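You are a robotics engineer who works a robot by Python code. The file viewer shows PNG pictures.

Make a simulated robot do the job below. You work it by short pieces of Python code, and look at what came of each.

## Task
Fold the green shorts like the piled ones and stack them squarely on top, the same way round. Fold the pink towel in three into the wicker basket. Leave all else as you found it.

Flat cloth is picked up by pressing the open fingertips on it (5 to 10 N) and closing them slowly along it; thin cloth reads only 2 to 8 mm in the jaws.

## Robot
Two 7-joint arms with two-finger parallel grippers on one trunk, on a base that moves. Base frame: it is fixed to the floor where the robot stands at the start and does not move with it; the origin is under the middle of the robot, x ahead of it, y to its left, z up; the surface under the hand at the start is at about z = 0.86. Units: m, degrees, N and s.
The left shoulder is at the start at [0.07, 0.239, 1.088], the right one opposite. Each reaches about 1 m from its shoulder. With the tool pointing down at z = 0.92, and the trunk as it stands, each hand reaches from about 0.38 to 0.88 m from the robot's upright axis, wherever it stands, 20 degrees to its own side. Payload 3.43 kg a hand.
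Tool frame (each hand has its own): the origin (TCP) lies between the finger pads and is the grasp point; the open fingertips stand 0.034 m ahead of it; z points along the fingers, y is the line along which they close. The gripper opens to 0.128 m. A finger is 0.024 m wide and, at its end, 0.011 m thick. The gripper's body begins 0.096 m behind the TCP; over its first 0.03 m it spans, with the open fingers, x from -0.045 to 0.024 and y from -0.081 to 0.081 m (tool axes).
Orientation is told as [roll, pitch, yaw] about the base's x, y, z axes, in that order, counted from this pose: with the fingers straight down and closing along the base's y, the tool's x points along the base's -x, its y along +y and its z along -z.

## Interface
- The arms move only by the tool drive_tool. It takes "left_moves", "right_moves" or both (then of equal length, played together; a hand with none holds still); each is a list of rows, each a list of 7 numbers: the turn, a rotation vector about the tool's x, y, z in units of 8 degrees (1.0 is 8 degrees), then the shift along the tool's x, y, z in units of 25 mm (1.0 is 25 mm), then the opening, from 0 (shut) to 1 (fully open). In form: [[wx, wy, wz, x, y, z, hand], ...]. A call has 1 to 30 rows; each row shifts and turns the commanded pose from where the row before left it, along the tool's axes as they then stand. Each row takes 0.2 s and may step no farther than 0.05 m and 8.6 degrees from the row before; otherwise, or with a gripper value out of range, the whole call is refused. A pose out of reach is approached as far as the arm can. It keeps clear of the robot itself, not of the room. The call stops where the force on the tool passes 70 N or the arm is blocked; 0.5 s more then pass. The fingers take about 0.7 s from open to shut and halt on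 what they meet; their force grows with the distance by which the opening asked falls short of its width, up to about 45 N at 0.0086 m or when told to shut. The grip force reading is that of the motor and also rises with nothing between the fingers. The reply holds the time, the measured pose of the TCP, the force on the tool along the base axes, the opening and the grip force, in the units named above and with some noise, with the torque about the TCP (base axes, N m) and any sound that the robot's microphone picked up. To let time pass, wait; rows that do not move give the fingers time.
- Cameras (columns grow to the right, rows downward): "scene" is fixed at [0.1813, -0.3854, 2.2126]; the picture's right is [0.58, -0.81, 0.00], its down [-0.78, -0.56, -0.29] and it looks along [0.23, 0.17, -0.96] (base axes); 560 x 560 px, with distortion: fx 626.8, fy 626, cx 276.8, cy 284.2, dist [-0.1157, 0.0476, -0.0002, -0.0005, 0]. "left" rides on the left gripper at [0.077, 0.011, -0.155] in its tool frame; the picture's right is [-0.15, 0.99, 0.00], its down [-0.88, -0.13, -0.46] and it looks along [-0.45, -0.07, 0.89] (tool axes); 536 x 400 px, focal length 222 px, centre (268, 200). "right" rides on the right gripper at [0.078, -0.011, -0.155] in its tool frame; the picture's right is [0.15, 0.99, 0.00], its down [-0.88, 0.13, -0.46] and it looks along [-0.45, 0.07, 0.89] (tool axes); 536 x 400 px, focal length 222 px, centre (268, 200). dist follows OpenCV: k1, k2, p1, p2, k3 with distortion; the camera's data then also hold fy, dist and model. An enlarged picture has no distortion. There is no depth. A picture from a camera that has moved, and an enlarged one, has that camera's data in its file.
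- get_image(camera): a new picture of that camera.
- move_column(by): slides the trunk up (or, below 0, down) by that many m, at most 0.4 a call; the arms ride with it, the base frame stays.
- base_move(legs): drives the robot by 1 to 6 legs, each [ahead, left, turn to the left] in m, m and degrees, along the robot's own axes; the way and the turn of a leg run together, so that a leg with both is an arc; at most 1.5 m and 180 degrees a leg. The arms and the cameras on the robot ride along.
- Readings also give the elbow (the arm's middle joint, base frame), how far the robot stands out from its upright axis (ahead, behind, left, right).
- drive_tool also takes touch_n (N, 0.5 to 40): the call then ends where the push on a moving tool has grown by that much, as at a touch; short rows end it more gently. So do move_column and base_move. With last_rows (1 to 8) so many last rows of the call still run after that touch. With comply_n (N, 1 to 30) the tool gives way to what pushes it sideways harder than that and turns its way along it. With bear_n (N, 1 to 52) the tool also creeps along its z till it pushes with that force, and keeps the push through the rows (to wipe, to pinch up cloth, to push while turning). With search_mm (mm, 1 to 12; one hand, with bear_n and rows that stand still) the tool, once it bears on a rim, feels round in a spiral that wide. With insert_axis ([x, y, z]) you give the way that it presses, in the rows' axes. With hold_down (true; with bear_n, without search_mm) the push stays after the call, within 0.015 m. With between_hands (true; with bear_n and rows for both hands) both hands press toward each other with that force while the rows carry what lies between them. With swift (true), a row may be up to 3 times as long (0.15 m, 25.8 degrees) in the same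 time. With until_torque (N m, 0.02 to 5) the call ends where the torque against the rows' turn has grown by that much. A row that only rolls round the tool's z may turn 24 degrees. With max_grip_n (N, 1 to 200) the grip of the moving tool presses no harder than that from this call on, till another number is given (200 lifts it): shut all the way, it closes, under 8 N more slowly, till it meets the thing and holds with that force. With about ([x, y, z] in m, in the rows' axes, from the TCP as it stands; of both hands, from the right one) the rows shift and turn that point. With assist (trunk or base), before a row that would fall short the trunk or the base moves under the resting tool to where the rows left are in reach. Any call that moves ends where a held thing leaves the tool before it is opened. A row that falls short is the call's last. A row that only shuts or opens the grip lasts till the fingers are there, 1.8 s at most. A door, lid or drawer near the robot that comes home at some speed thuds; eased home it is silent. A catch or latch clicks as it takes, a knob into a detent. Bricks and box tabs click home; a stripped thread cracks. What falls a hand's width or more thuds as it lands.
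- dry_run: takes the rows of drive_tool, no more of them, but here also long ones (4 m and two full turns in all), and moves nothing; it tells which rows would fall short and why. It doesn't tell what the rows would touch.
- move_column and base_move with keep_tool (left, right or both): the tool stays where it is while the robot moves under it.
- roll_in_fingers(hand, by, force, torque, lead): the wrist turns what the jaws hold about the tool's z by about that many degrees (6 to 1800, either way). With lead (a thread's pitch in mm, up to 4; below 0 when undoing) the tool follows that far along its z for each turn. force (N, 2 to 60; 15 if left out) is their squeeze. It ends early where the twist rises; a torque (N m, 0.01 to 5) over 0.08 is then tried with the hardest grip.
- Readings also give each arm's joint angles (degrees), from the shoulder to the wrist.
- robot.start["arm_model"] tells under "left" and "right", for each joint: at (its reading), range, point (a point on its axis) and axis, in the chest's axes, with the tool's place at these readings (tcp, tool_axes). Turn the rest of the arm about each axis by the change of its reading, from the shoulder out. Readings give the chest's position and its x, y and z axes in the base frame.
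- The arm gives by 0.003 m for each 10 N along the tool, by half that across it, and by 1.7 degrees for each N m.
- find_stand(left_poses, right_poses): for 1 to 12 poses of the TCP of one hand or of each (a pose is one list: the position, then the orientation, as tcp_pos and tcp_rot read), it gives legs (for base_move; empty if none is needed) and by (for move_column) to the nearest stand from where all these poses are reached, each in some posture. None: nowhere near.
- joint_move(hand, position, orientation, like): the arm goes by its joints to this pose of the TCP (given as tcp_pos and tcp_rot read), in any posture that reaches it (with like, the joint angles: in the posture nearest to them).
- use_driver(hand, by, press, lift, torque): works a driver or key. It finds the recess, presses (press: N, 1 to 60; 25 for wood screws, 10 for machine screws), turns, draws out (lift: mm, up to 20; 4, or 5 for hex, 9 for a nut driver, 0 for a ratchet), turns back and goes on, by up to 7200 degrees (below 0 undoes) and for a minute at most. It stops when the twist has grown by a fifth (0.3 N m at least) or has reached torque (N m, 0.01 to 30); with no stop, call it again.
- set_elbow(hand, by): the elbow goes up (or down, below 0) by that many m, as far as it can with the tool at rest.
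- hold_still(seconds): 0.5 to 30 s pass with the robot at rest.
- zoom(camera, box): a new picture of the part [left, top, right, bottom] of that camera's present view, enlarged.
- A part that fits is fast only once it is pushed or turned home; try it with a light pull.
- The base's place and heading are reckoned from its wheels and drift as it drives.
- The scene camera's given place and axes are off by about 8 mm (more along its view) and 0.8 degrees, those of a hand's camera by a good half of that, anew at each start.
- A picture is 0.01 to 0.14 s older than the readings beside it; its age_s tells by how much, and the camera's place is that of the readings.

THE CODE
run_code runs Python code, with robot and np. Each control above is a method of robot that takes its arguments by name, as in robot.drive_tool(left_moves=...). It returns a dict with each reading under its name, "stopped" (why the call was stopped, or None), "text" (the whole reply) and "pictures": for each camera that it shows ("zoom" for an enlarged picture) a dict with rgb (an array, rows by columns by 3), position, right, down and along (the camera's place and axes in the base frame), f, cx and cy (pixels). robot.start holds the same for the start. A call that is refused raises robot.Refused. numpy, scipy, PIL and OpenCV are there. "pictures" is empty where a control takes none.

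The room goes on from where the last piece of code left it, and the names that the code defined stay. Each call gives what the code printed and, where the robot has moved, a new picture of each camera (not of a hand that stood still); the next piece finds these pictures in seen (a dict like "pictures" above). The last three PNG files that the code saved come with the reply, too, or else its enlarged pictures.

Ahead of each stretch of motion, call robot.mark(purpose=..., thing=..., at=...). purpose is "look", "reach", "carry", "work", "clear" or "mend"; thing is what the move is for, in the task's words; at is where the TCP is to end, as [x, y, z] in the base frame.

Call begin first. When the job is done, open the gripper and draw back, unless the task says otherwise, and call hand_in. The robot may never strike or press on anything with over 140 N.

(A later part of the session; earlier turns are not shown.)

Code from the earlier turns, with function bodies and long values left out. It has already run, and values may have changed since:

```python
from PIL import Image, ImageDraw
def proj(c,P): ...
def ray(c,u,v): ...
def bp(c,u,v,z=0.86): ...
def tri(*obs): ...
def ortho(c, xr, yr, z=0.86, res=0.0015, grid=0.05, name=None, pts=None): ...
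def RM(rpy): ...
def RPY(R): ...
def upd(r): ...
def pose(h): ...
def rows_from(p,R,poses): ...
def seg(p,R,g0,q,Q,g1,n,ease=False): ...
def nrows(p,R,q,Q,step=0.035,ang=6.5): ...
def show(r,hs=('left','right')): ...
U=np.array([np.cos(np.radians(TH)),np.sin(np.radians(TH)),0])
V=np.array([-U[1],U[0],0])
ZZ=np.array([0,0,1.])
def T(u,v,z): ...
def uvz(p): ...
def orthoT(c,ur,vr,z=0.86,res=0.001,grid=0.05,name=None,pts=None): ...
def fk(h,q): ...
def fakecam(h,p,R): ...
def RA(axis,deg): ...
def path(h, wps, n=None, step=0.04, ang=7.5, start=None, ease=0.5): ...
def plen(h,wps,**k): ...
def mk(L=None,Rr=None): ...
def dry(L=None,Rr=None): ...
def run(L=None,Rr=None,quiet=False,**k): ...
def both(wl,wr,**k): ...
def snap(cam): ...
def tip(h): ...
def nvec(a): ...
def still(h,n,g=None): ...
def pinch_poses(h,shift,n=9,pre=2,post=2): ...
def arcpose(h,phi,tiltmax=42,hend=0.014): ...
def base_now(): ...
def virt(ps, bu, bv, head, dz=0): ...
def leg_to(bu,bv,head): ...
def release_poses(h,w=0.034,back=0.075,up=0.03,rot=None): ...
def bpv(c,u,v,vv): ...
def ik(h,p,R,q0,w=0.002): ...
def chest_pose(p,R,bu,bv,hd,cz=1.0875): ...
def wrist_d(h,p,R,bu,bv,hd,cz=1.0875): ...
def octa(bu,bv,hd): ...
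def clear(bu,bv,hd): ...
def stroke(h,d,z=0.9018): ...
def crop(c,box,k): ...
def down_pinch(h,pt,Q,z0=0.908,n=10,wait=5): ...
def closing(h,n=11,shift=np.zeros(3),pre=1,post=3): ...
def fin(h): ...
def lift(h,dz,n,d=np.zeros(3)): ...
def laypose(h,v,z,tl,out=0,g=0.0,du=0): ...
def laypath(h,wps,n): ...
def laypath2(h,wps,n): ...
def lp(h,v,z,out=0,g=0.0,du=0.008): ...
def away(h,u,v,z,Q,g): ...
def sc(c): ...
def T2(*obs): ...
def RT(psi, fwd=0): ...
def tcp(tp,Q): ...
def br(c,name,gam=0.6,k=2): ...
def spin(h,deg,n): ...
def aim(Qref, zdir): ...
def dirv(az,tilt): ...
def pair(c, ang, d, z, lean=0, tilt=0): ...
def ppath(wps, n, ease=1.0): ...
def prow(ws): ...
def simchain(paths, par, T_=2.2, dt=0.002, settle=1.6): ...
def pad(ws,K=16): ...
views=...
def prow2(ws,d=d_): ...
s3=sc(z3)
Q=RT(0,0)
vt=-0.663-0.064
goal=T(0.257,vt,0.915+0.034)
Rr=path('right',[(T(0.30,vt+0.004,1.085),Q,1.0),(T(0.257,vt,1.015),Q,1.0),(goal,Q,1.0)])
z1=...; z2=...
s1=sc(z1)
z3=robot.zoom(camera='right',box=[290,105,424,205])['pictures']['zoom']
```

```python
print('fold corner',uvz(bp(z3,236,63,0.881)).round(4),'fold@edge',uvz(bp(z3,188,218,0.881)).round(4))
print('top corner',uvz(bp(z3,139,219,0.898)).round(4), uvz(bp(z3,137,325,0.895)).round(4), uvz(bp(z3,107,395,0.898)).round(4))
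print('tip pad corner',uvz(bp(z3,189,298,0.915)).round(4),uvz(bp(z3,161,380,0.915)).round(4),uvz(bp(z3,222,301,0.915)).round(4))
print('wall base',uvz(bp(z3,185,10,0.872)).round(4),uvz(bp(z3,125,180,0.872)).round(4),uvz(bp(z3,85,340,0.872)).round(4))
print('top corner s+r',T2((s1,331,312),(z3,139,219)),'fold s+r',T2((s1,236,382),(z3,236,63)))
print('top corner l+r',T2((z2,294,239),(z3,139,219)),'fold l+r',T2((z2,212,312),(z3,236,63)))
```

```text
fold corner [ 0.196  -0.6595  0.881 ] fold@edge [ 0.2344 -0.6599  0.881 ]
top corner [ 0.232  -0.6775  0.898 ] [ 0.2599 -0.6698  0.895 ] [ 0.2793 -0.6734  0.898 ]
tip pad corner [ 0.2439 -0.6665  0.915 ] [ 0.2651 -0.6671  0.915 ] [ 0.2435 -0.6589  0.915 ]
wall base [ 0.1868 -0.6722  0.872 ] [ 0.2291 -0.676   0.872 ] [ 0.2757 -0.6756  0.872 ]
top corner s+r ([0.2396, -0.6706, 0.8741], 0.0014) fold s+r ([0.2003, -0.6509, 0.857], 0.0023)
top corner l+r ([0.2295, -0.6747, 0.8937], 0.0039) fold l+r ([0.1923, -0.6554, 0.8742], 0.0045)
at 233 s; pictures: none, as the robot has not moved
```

```python
vt=-0.735
Rr=[(T(0.255,v_,z_+0.034),Q,1.0) for v_,z_ in [(-0.732,0.909),(vt,0.902),(vt,0.895),(vt,0.889),(vt,0.884),(vt,0.880),(vt,0.877),(vt,0.874),(vt,0.872),(vt,0.870),(vt,0.868),(vt,0.866)]]
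robot.mark(purpose='mend',thing='pink towel (skewed top layer)',at=[float(x) for x in T(0.255,vt,0.906)])
r=run(None,Rr,touch_n=3)
print(uvz(tip('right')))
r=upd(robot.hold_still(seconds=0.5)) if False else r
def looks():
    global z1,z2,z3
    z1=robot.zoom(camera='scene',box=[315,315,515,515])['pictures']['zoom']
    Image.fromarray(z1['rgb']).save('o1.png')
    z2=robot.zoom(camera='left',box=[335,20,536,170])['pictures']['zoom']
    Image.fromarray(z2['rgb']).save('o2.png')
    z3=robot.zoom(camera='right',box=[290,100,450,220])['pictures']['zoom']
    Image.fromarray(z3['rgb']).save('o3.png')
looks()
```

```text
t 236.2 stopped: stopped in row 12 (right hand): the force on the tool changed by as much as was asked; the commanded pose now lies on the row's line, as far along as the tool got
  left [0.3037, -0.28, 1.1406] [0.1, -0.1, -169.4] F [-0.1, -0.3, 0.3] w 0.128 gf 0.1 elb [0.11, -0.002, 1.412] q [84.7, 30.8, -95.3, 118.0, -98.0, 85.0, 72.0]
  right [0.3836, -0.6761, 0.9064] [0.3, 0.0, 10.5] F [-0.5, -0.3, 2.8] w 0.128 gf 0.0 elb [0.438, -0.951, 1.336] q [69.1, 53.1, -119.9, 119.4, -129.0, 58.6, -83.0]
  base [-0.1082, -0.5918, 26.4] chest [-0.0989, -0.5878, 1.4503]
  > right joints allow a turn about the tool's z of: [320.0, -100.0]
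  > stopped in row 12 (right hand): the force on the tool changed by as much as was asked; the commanded pose now lies on the row's line, as far along as the tool got
[ 0.25524871 -0.73406179  0.87240047]
at 236 s; pictures: scene, right, o1.png, o2.png, o3.png
```

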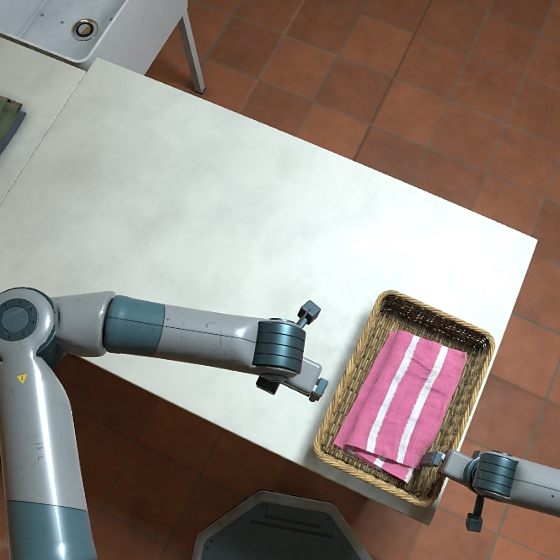

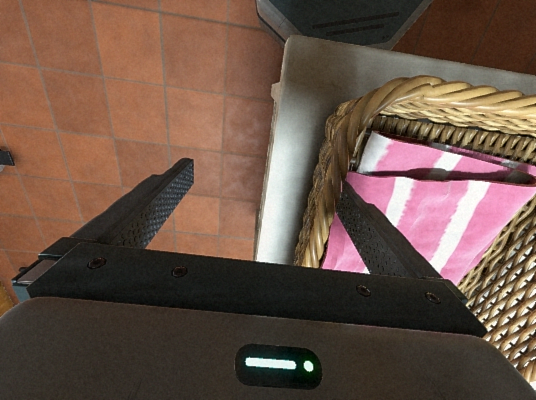

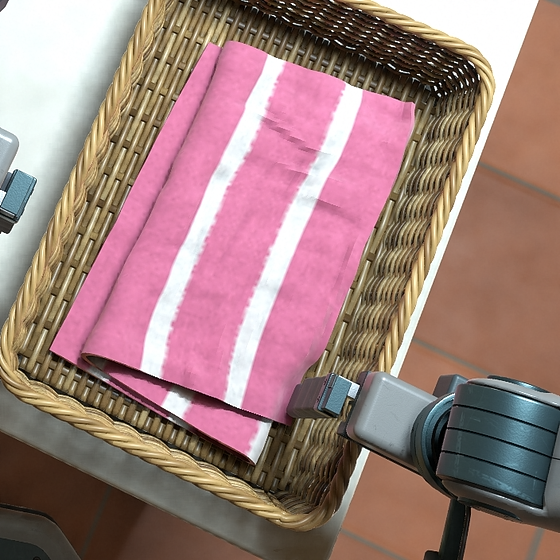

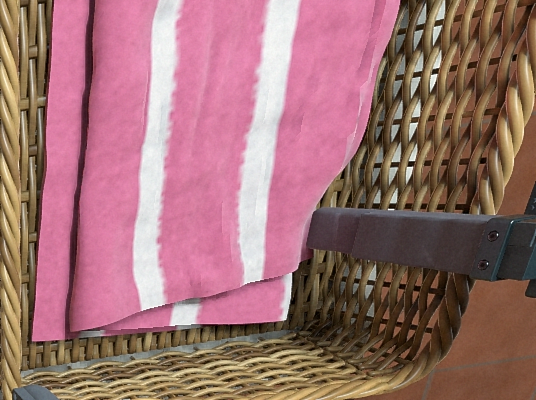

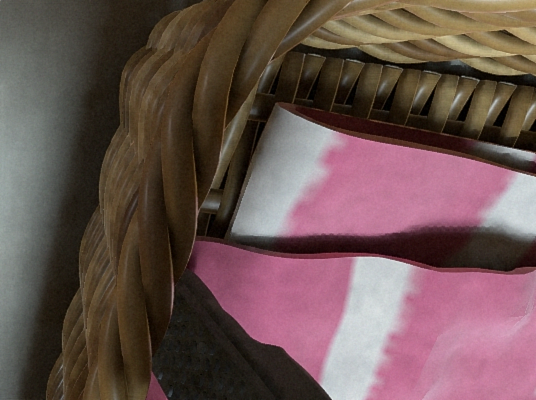

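```python
p,R=pose('right')
Rr=[(p-U*0.003*i,R,1.0) for i in range(1,8)]
robot.mark(purpose='mend',thing='pink towel (skewed top layer)',at=[float(x) for x in p-U*0.034])
r=run(None,Rr,bear_n=3)
print(uvz(tip('right')))
looks()
```

```text
t 238.2 stopped: None
  left [0.3035, -0.2801, 1.1408] [0.1, -0.1, -169.4] F [0.2, -0.6, 0.2] w 0.128 gf 0.0 elb [0.11, -0.002, 1.412] q [84.7, 30.8, -95.3, 118.1, -98.0, 85.0, 72.0]
  right [0.363, -0.6799, 0.9054] [0.2, -0.1, 10.3] F [1.1, 0.3, 2.8] w 0.128 gf 0.0 elb [0.434, -0.955, 1.329] q [67.4, 53.4, -119.9, 122.1, -132.4, 60.2, -79.6]
  base [-0.1082, -0.5918, 26.4] chest [-0.0989, -0.5878, 1.4503]
  > right joints allow a turn about the tool's z of: [320.0, -110.0]
[ 0.23436102 -0.73414011  0.87140026]
at 238 s; pictures: scene, right, o1.png, o2.png, o3.png
```

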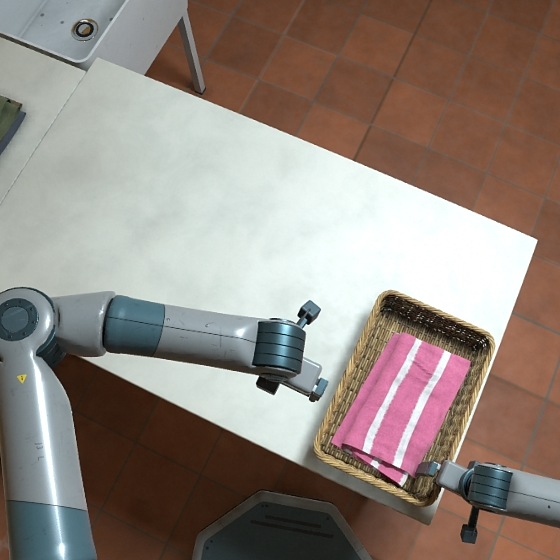

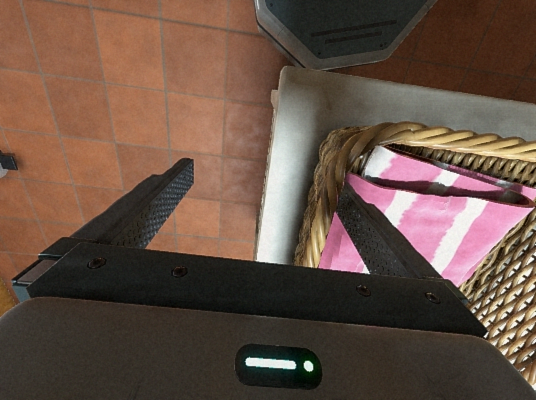

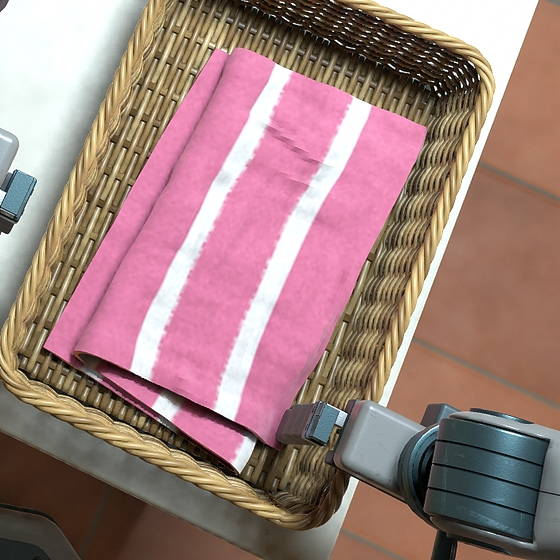

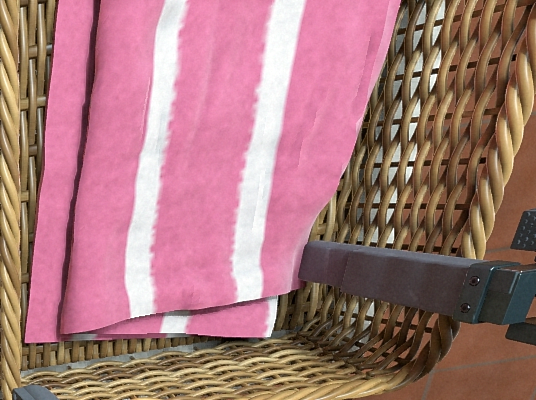

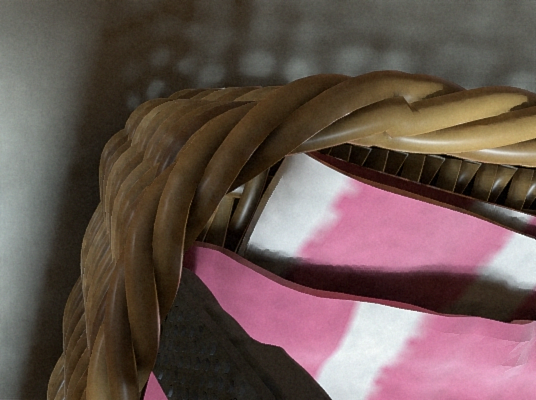

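```python
views(0.885)
z1=robot.zoom(camera='scene',box=[355,425,445,515])['pictures']['zoom']
Image.fromarray(z1['rgb']).save('o2.png')
z2=robot.zoom(camera='left',box=[380,80,514,180])['pictures']['zoom']
Image.fromarray(z2['rgb']).save('o3.png')
```

```text
at 238 s; pictures: o1.png, o2.png, o3.png
```

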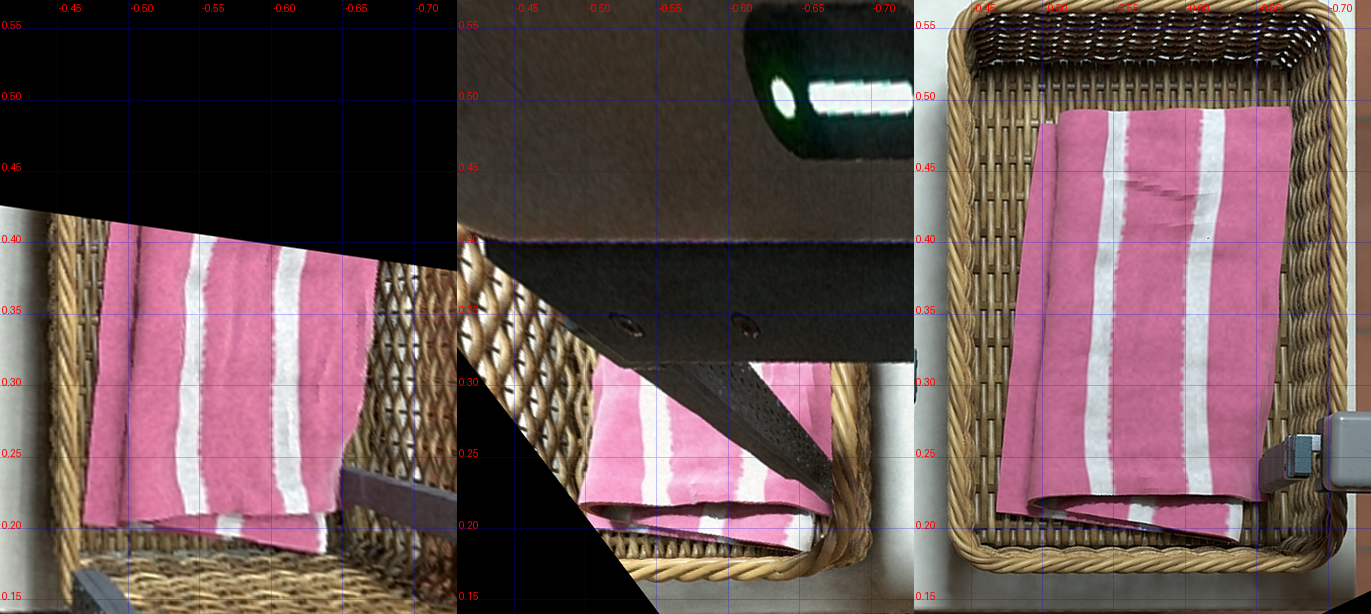

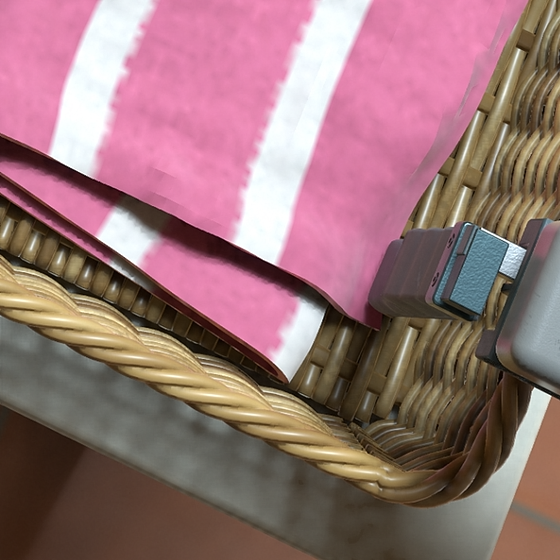

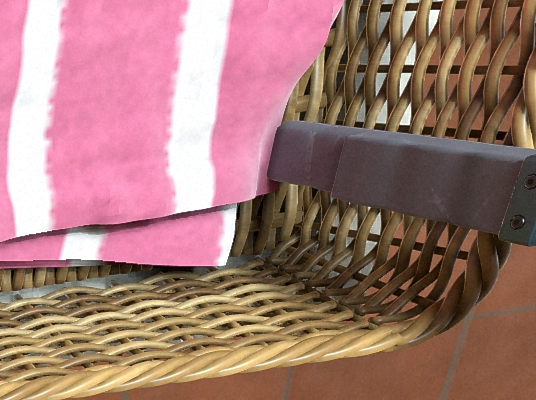

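```python
p,R=pose('right')
Rr=[(p+(-U*0.0025+V*0.0009)*i,R,1.0) for i in range(1,7)]
robot.mark(purpose='mend',thing='pink towel (skewed top layer)',at=[float(x) for x in Rr[-1][0]])
r=run(None,Rr,bear_n=2.5)
print(uvz(tip('right')))
views(0.885)
z1=robot.zoom(camera='scene',box=[355,425,445,515])['pictures']['zoom']
Image.fromarray(z1['rgb']).save('o2.png')
z2=robot.zoom(camera='left',box=[380,80,514,180])['pictures']['zoom']
Image.fromarray(z2['rgb']).save('o3.png')
```

```text
t 239.8 stopped: None
  left [0.3035, -0.2802, 1.1409] [0.1, -0.1, -169.4] F [0.2, -0.5, 0.3] w 0.128 gf 0.1 elb [0.11, -0.002, 1.412] q [84.7, 30.8, -95.3, 118.1, -98.0, 85.0, 72.0]
  right [0.3476, -0.6774, 0.9052] [0.3, -0.1, 10.2] F [1.6, -0.2, 2.7] w 0.128 gf 0.1 elb [0.4329, -0.952, 1.322] q [66.1, 52.9, -119.7, 123.9, -134.3, 61.6, -77.0]
  base [-0.1082, -0.5918, 26.4] chest [-0.099, -0.5879, 1.4503]
  > right joints allow a turn about the tool's z of: [320.0, -110.0]
[ 0.21966574 -0.72884195  0.87120052]
at 240 s; pictures: scene, right, o1.png, o2.png, o3.png
```

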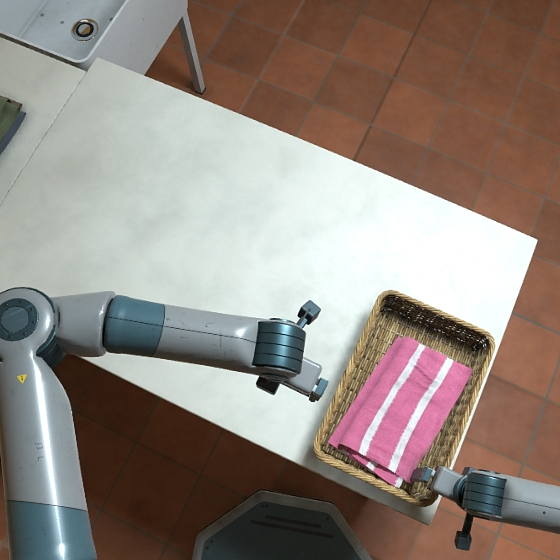

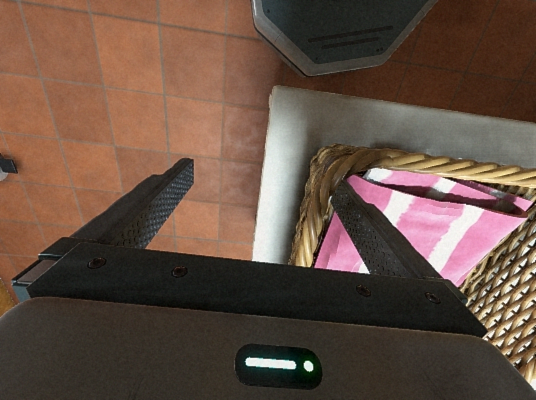

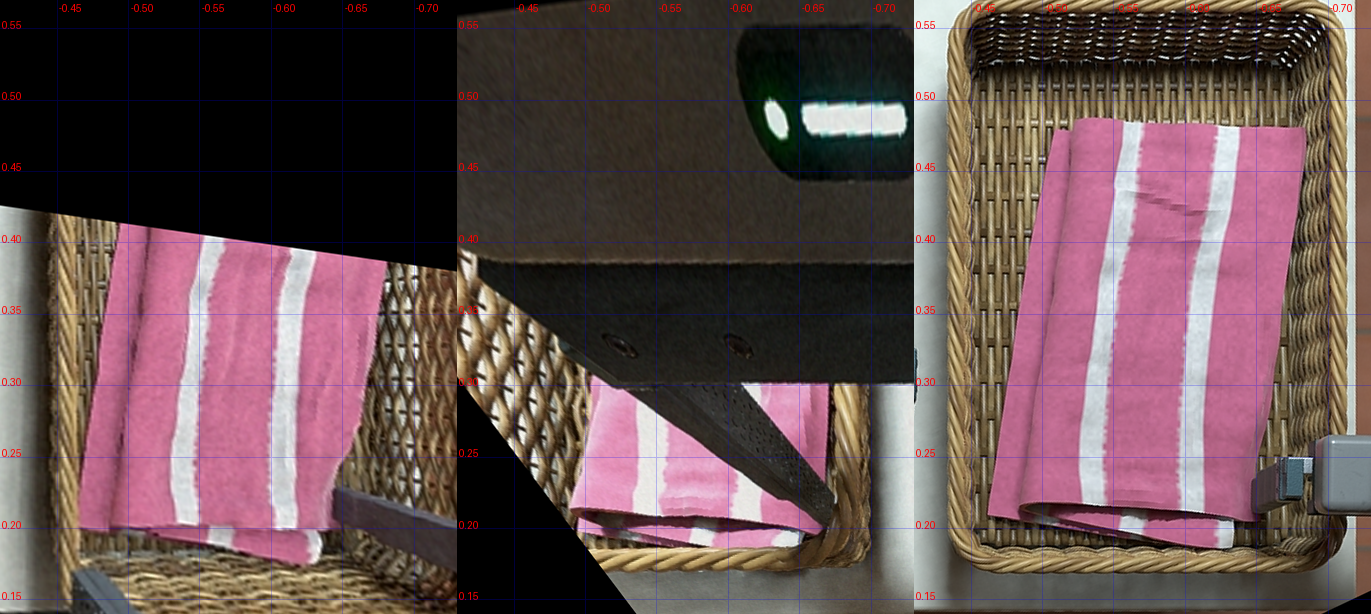

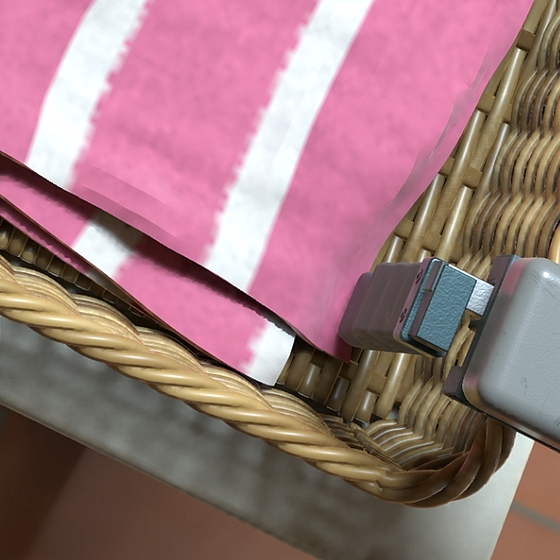

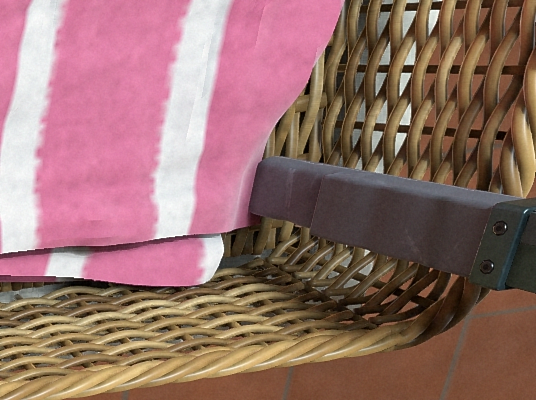

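```python
p,R=pose('right')
goal=T(0.24,-0.75,1.13)
Rr=path('right',[(p+ZZ*0.02,R,1.0),(p+ZZ*0.12,R,1.0),(goal,R,1.0)],n=9)
if dry(None,Rr):
    robot.mark(purpose='clear',thing='pink towel',at=[float(x) for x in goal])
    r=run(None,Rr)
    views(0.885)
    z=robot.zoom(camera='scene',box=[300,280,520,520])['pictures']['zoom']
    Image.fromarray(z['rgb']).save('o2.png')
    z2=robot.zoom(camera='left',box=[320,0,536,180])['pictures']['zoom']
    Image.fromarray(z2['rgb']).save('o3.png')
```

```text
dry: every row is in reach
t 242.0 stopped: None
  left [0.3034, -0.2804, 1.1408] [0.1, -0.1, -169.4] F [0.2, -0.6, 0.3] w 0.128 gf 0.0 elb [0.11, -0.002, 1.411] q [84.4, 30.8, -95.2, 118.0, -98.2, 85.1, 71.9]
  right [0.371, -0.6938, 1.1293] [0.1, 0.0, 10.4] F [0.3, 0.0, -0.6] w 0.128 gf 0.1 elb [0.417, -1.019, 1.449] q [92.3, 65.5, -111.5, 142.0, -105.1, 77.4, -86.0]
  base [-0.1082, -0.5918, 26.4] chest [-0.0992, -0.5884, 1.4518]
  > right joints allow a turn about the tool's z of: [260.0, -80.0]
at 242 s; pictures: scene, right, o1.png, o2.png, o3.png
```

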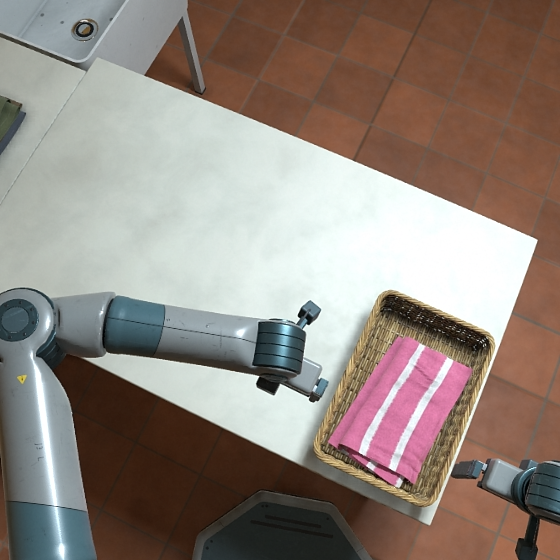

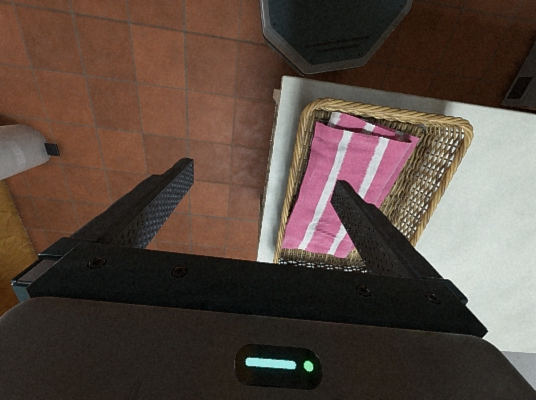

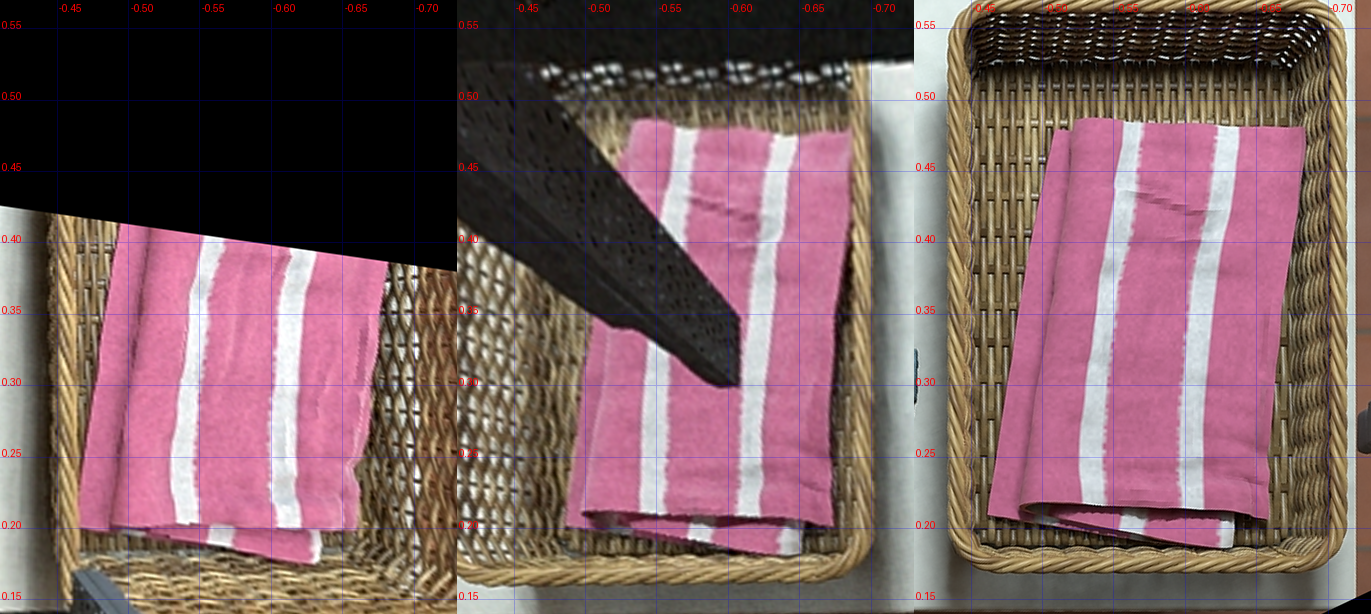

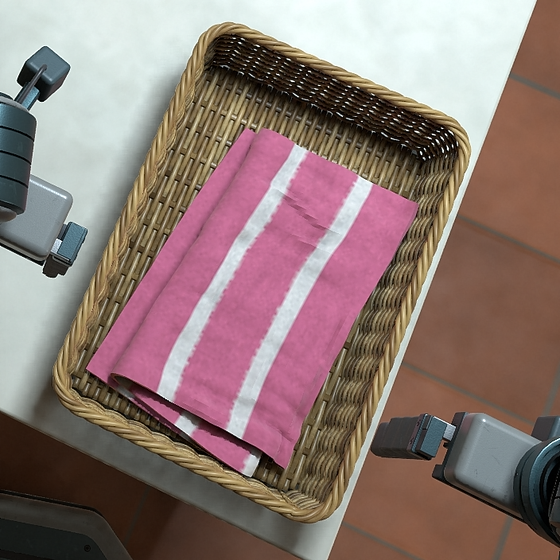

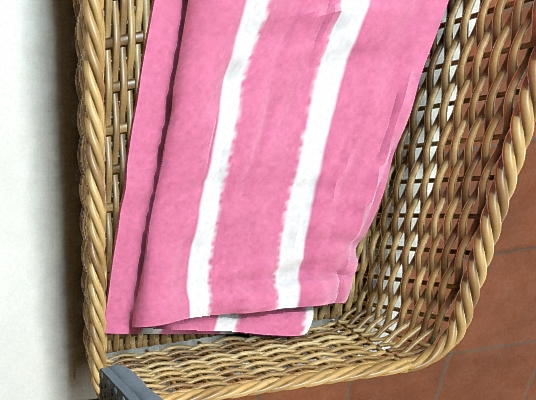

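```python
a=robot.start['pictures']['scene']['rgb']; b=snap('scene')['rgb']
Image.fromarray(np.hstack([a,b])).save('o1.png')
z=robot.zoom(camera='scene',box=[0,70,100,170])['pictures']['zoom']
Image.fromarray(z['rgb']).save('o2.png')
```

```text
at 242 s; pictures: o1.png, o2.png
```

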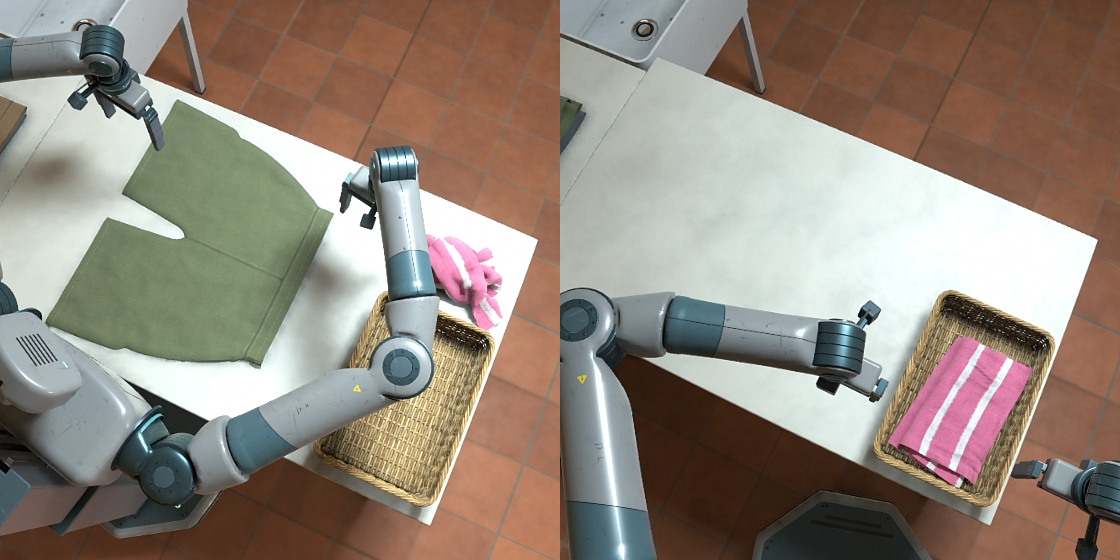

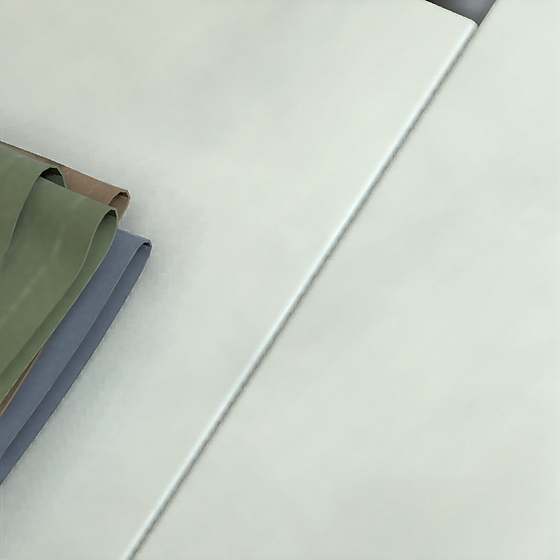

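Request:
hand_in()

```text
Handed in.
```

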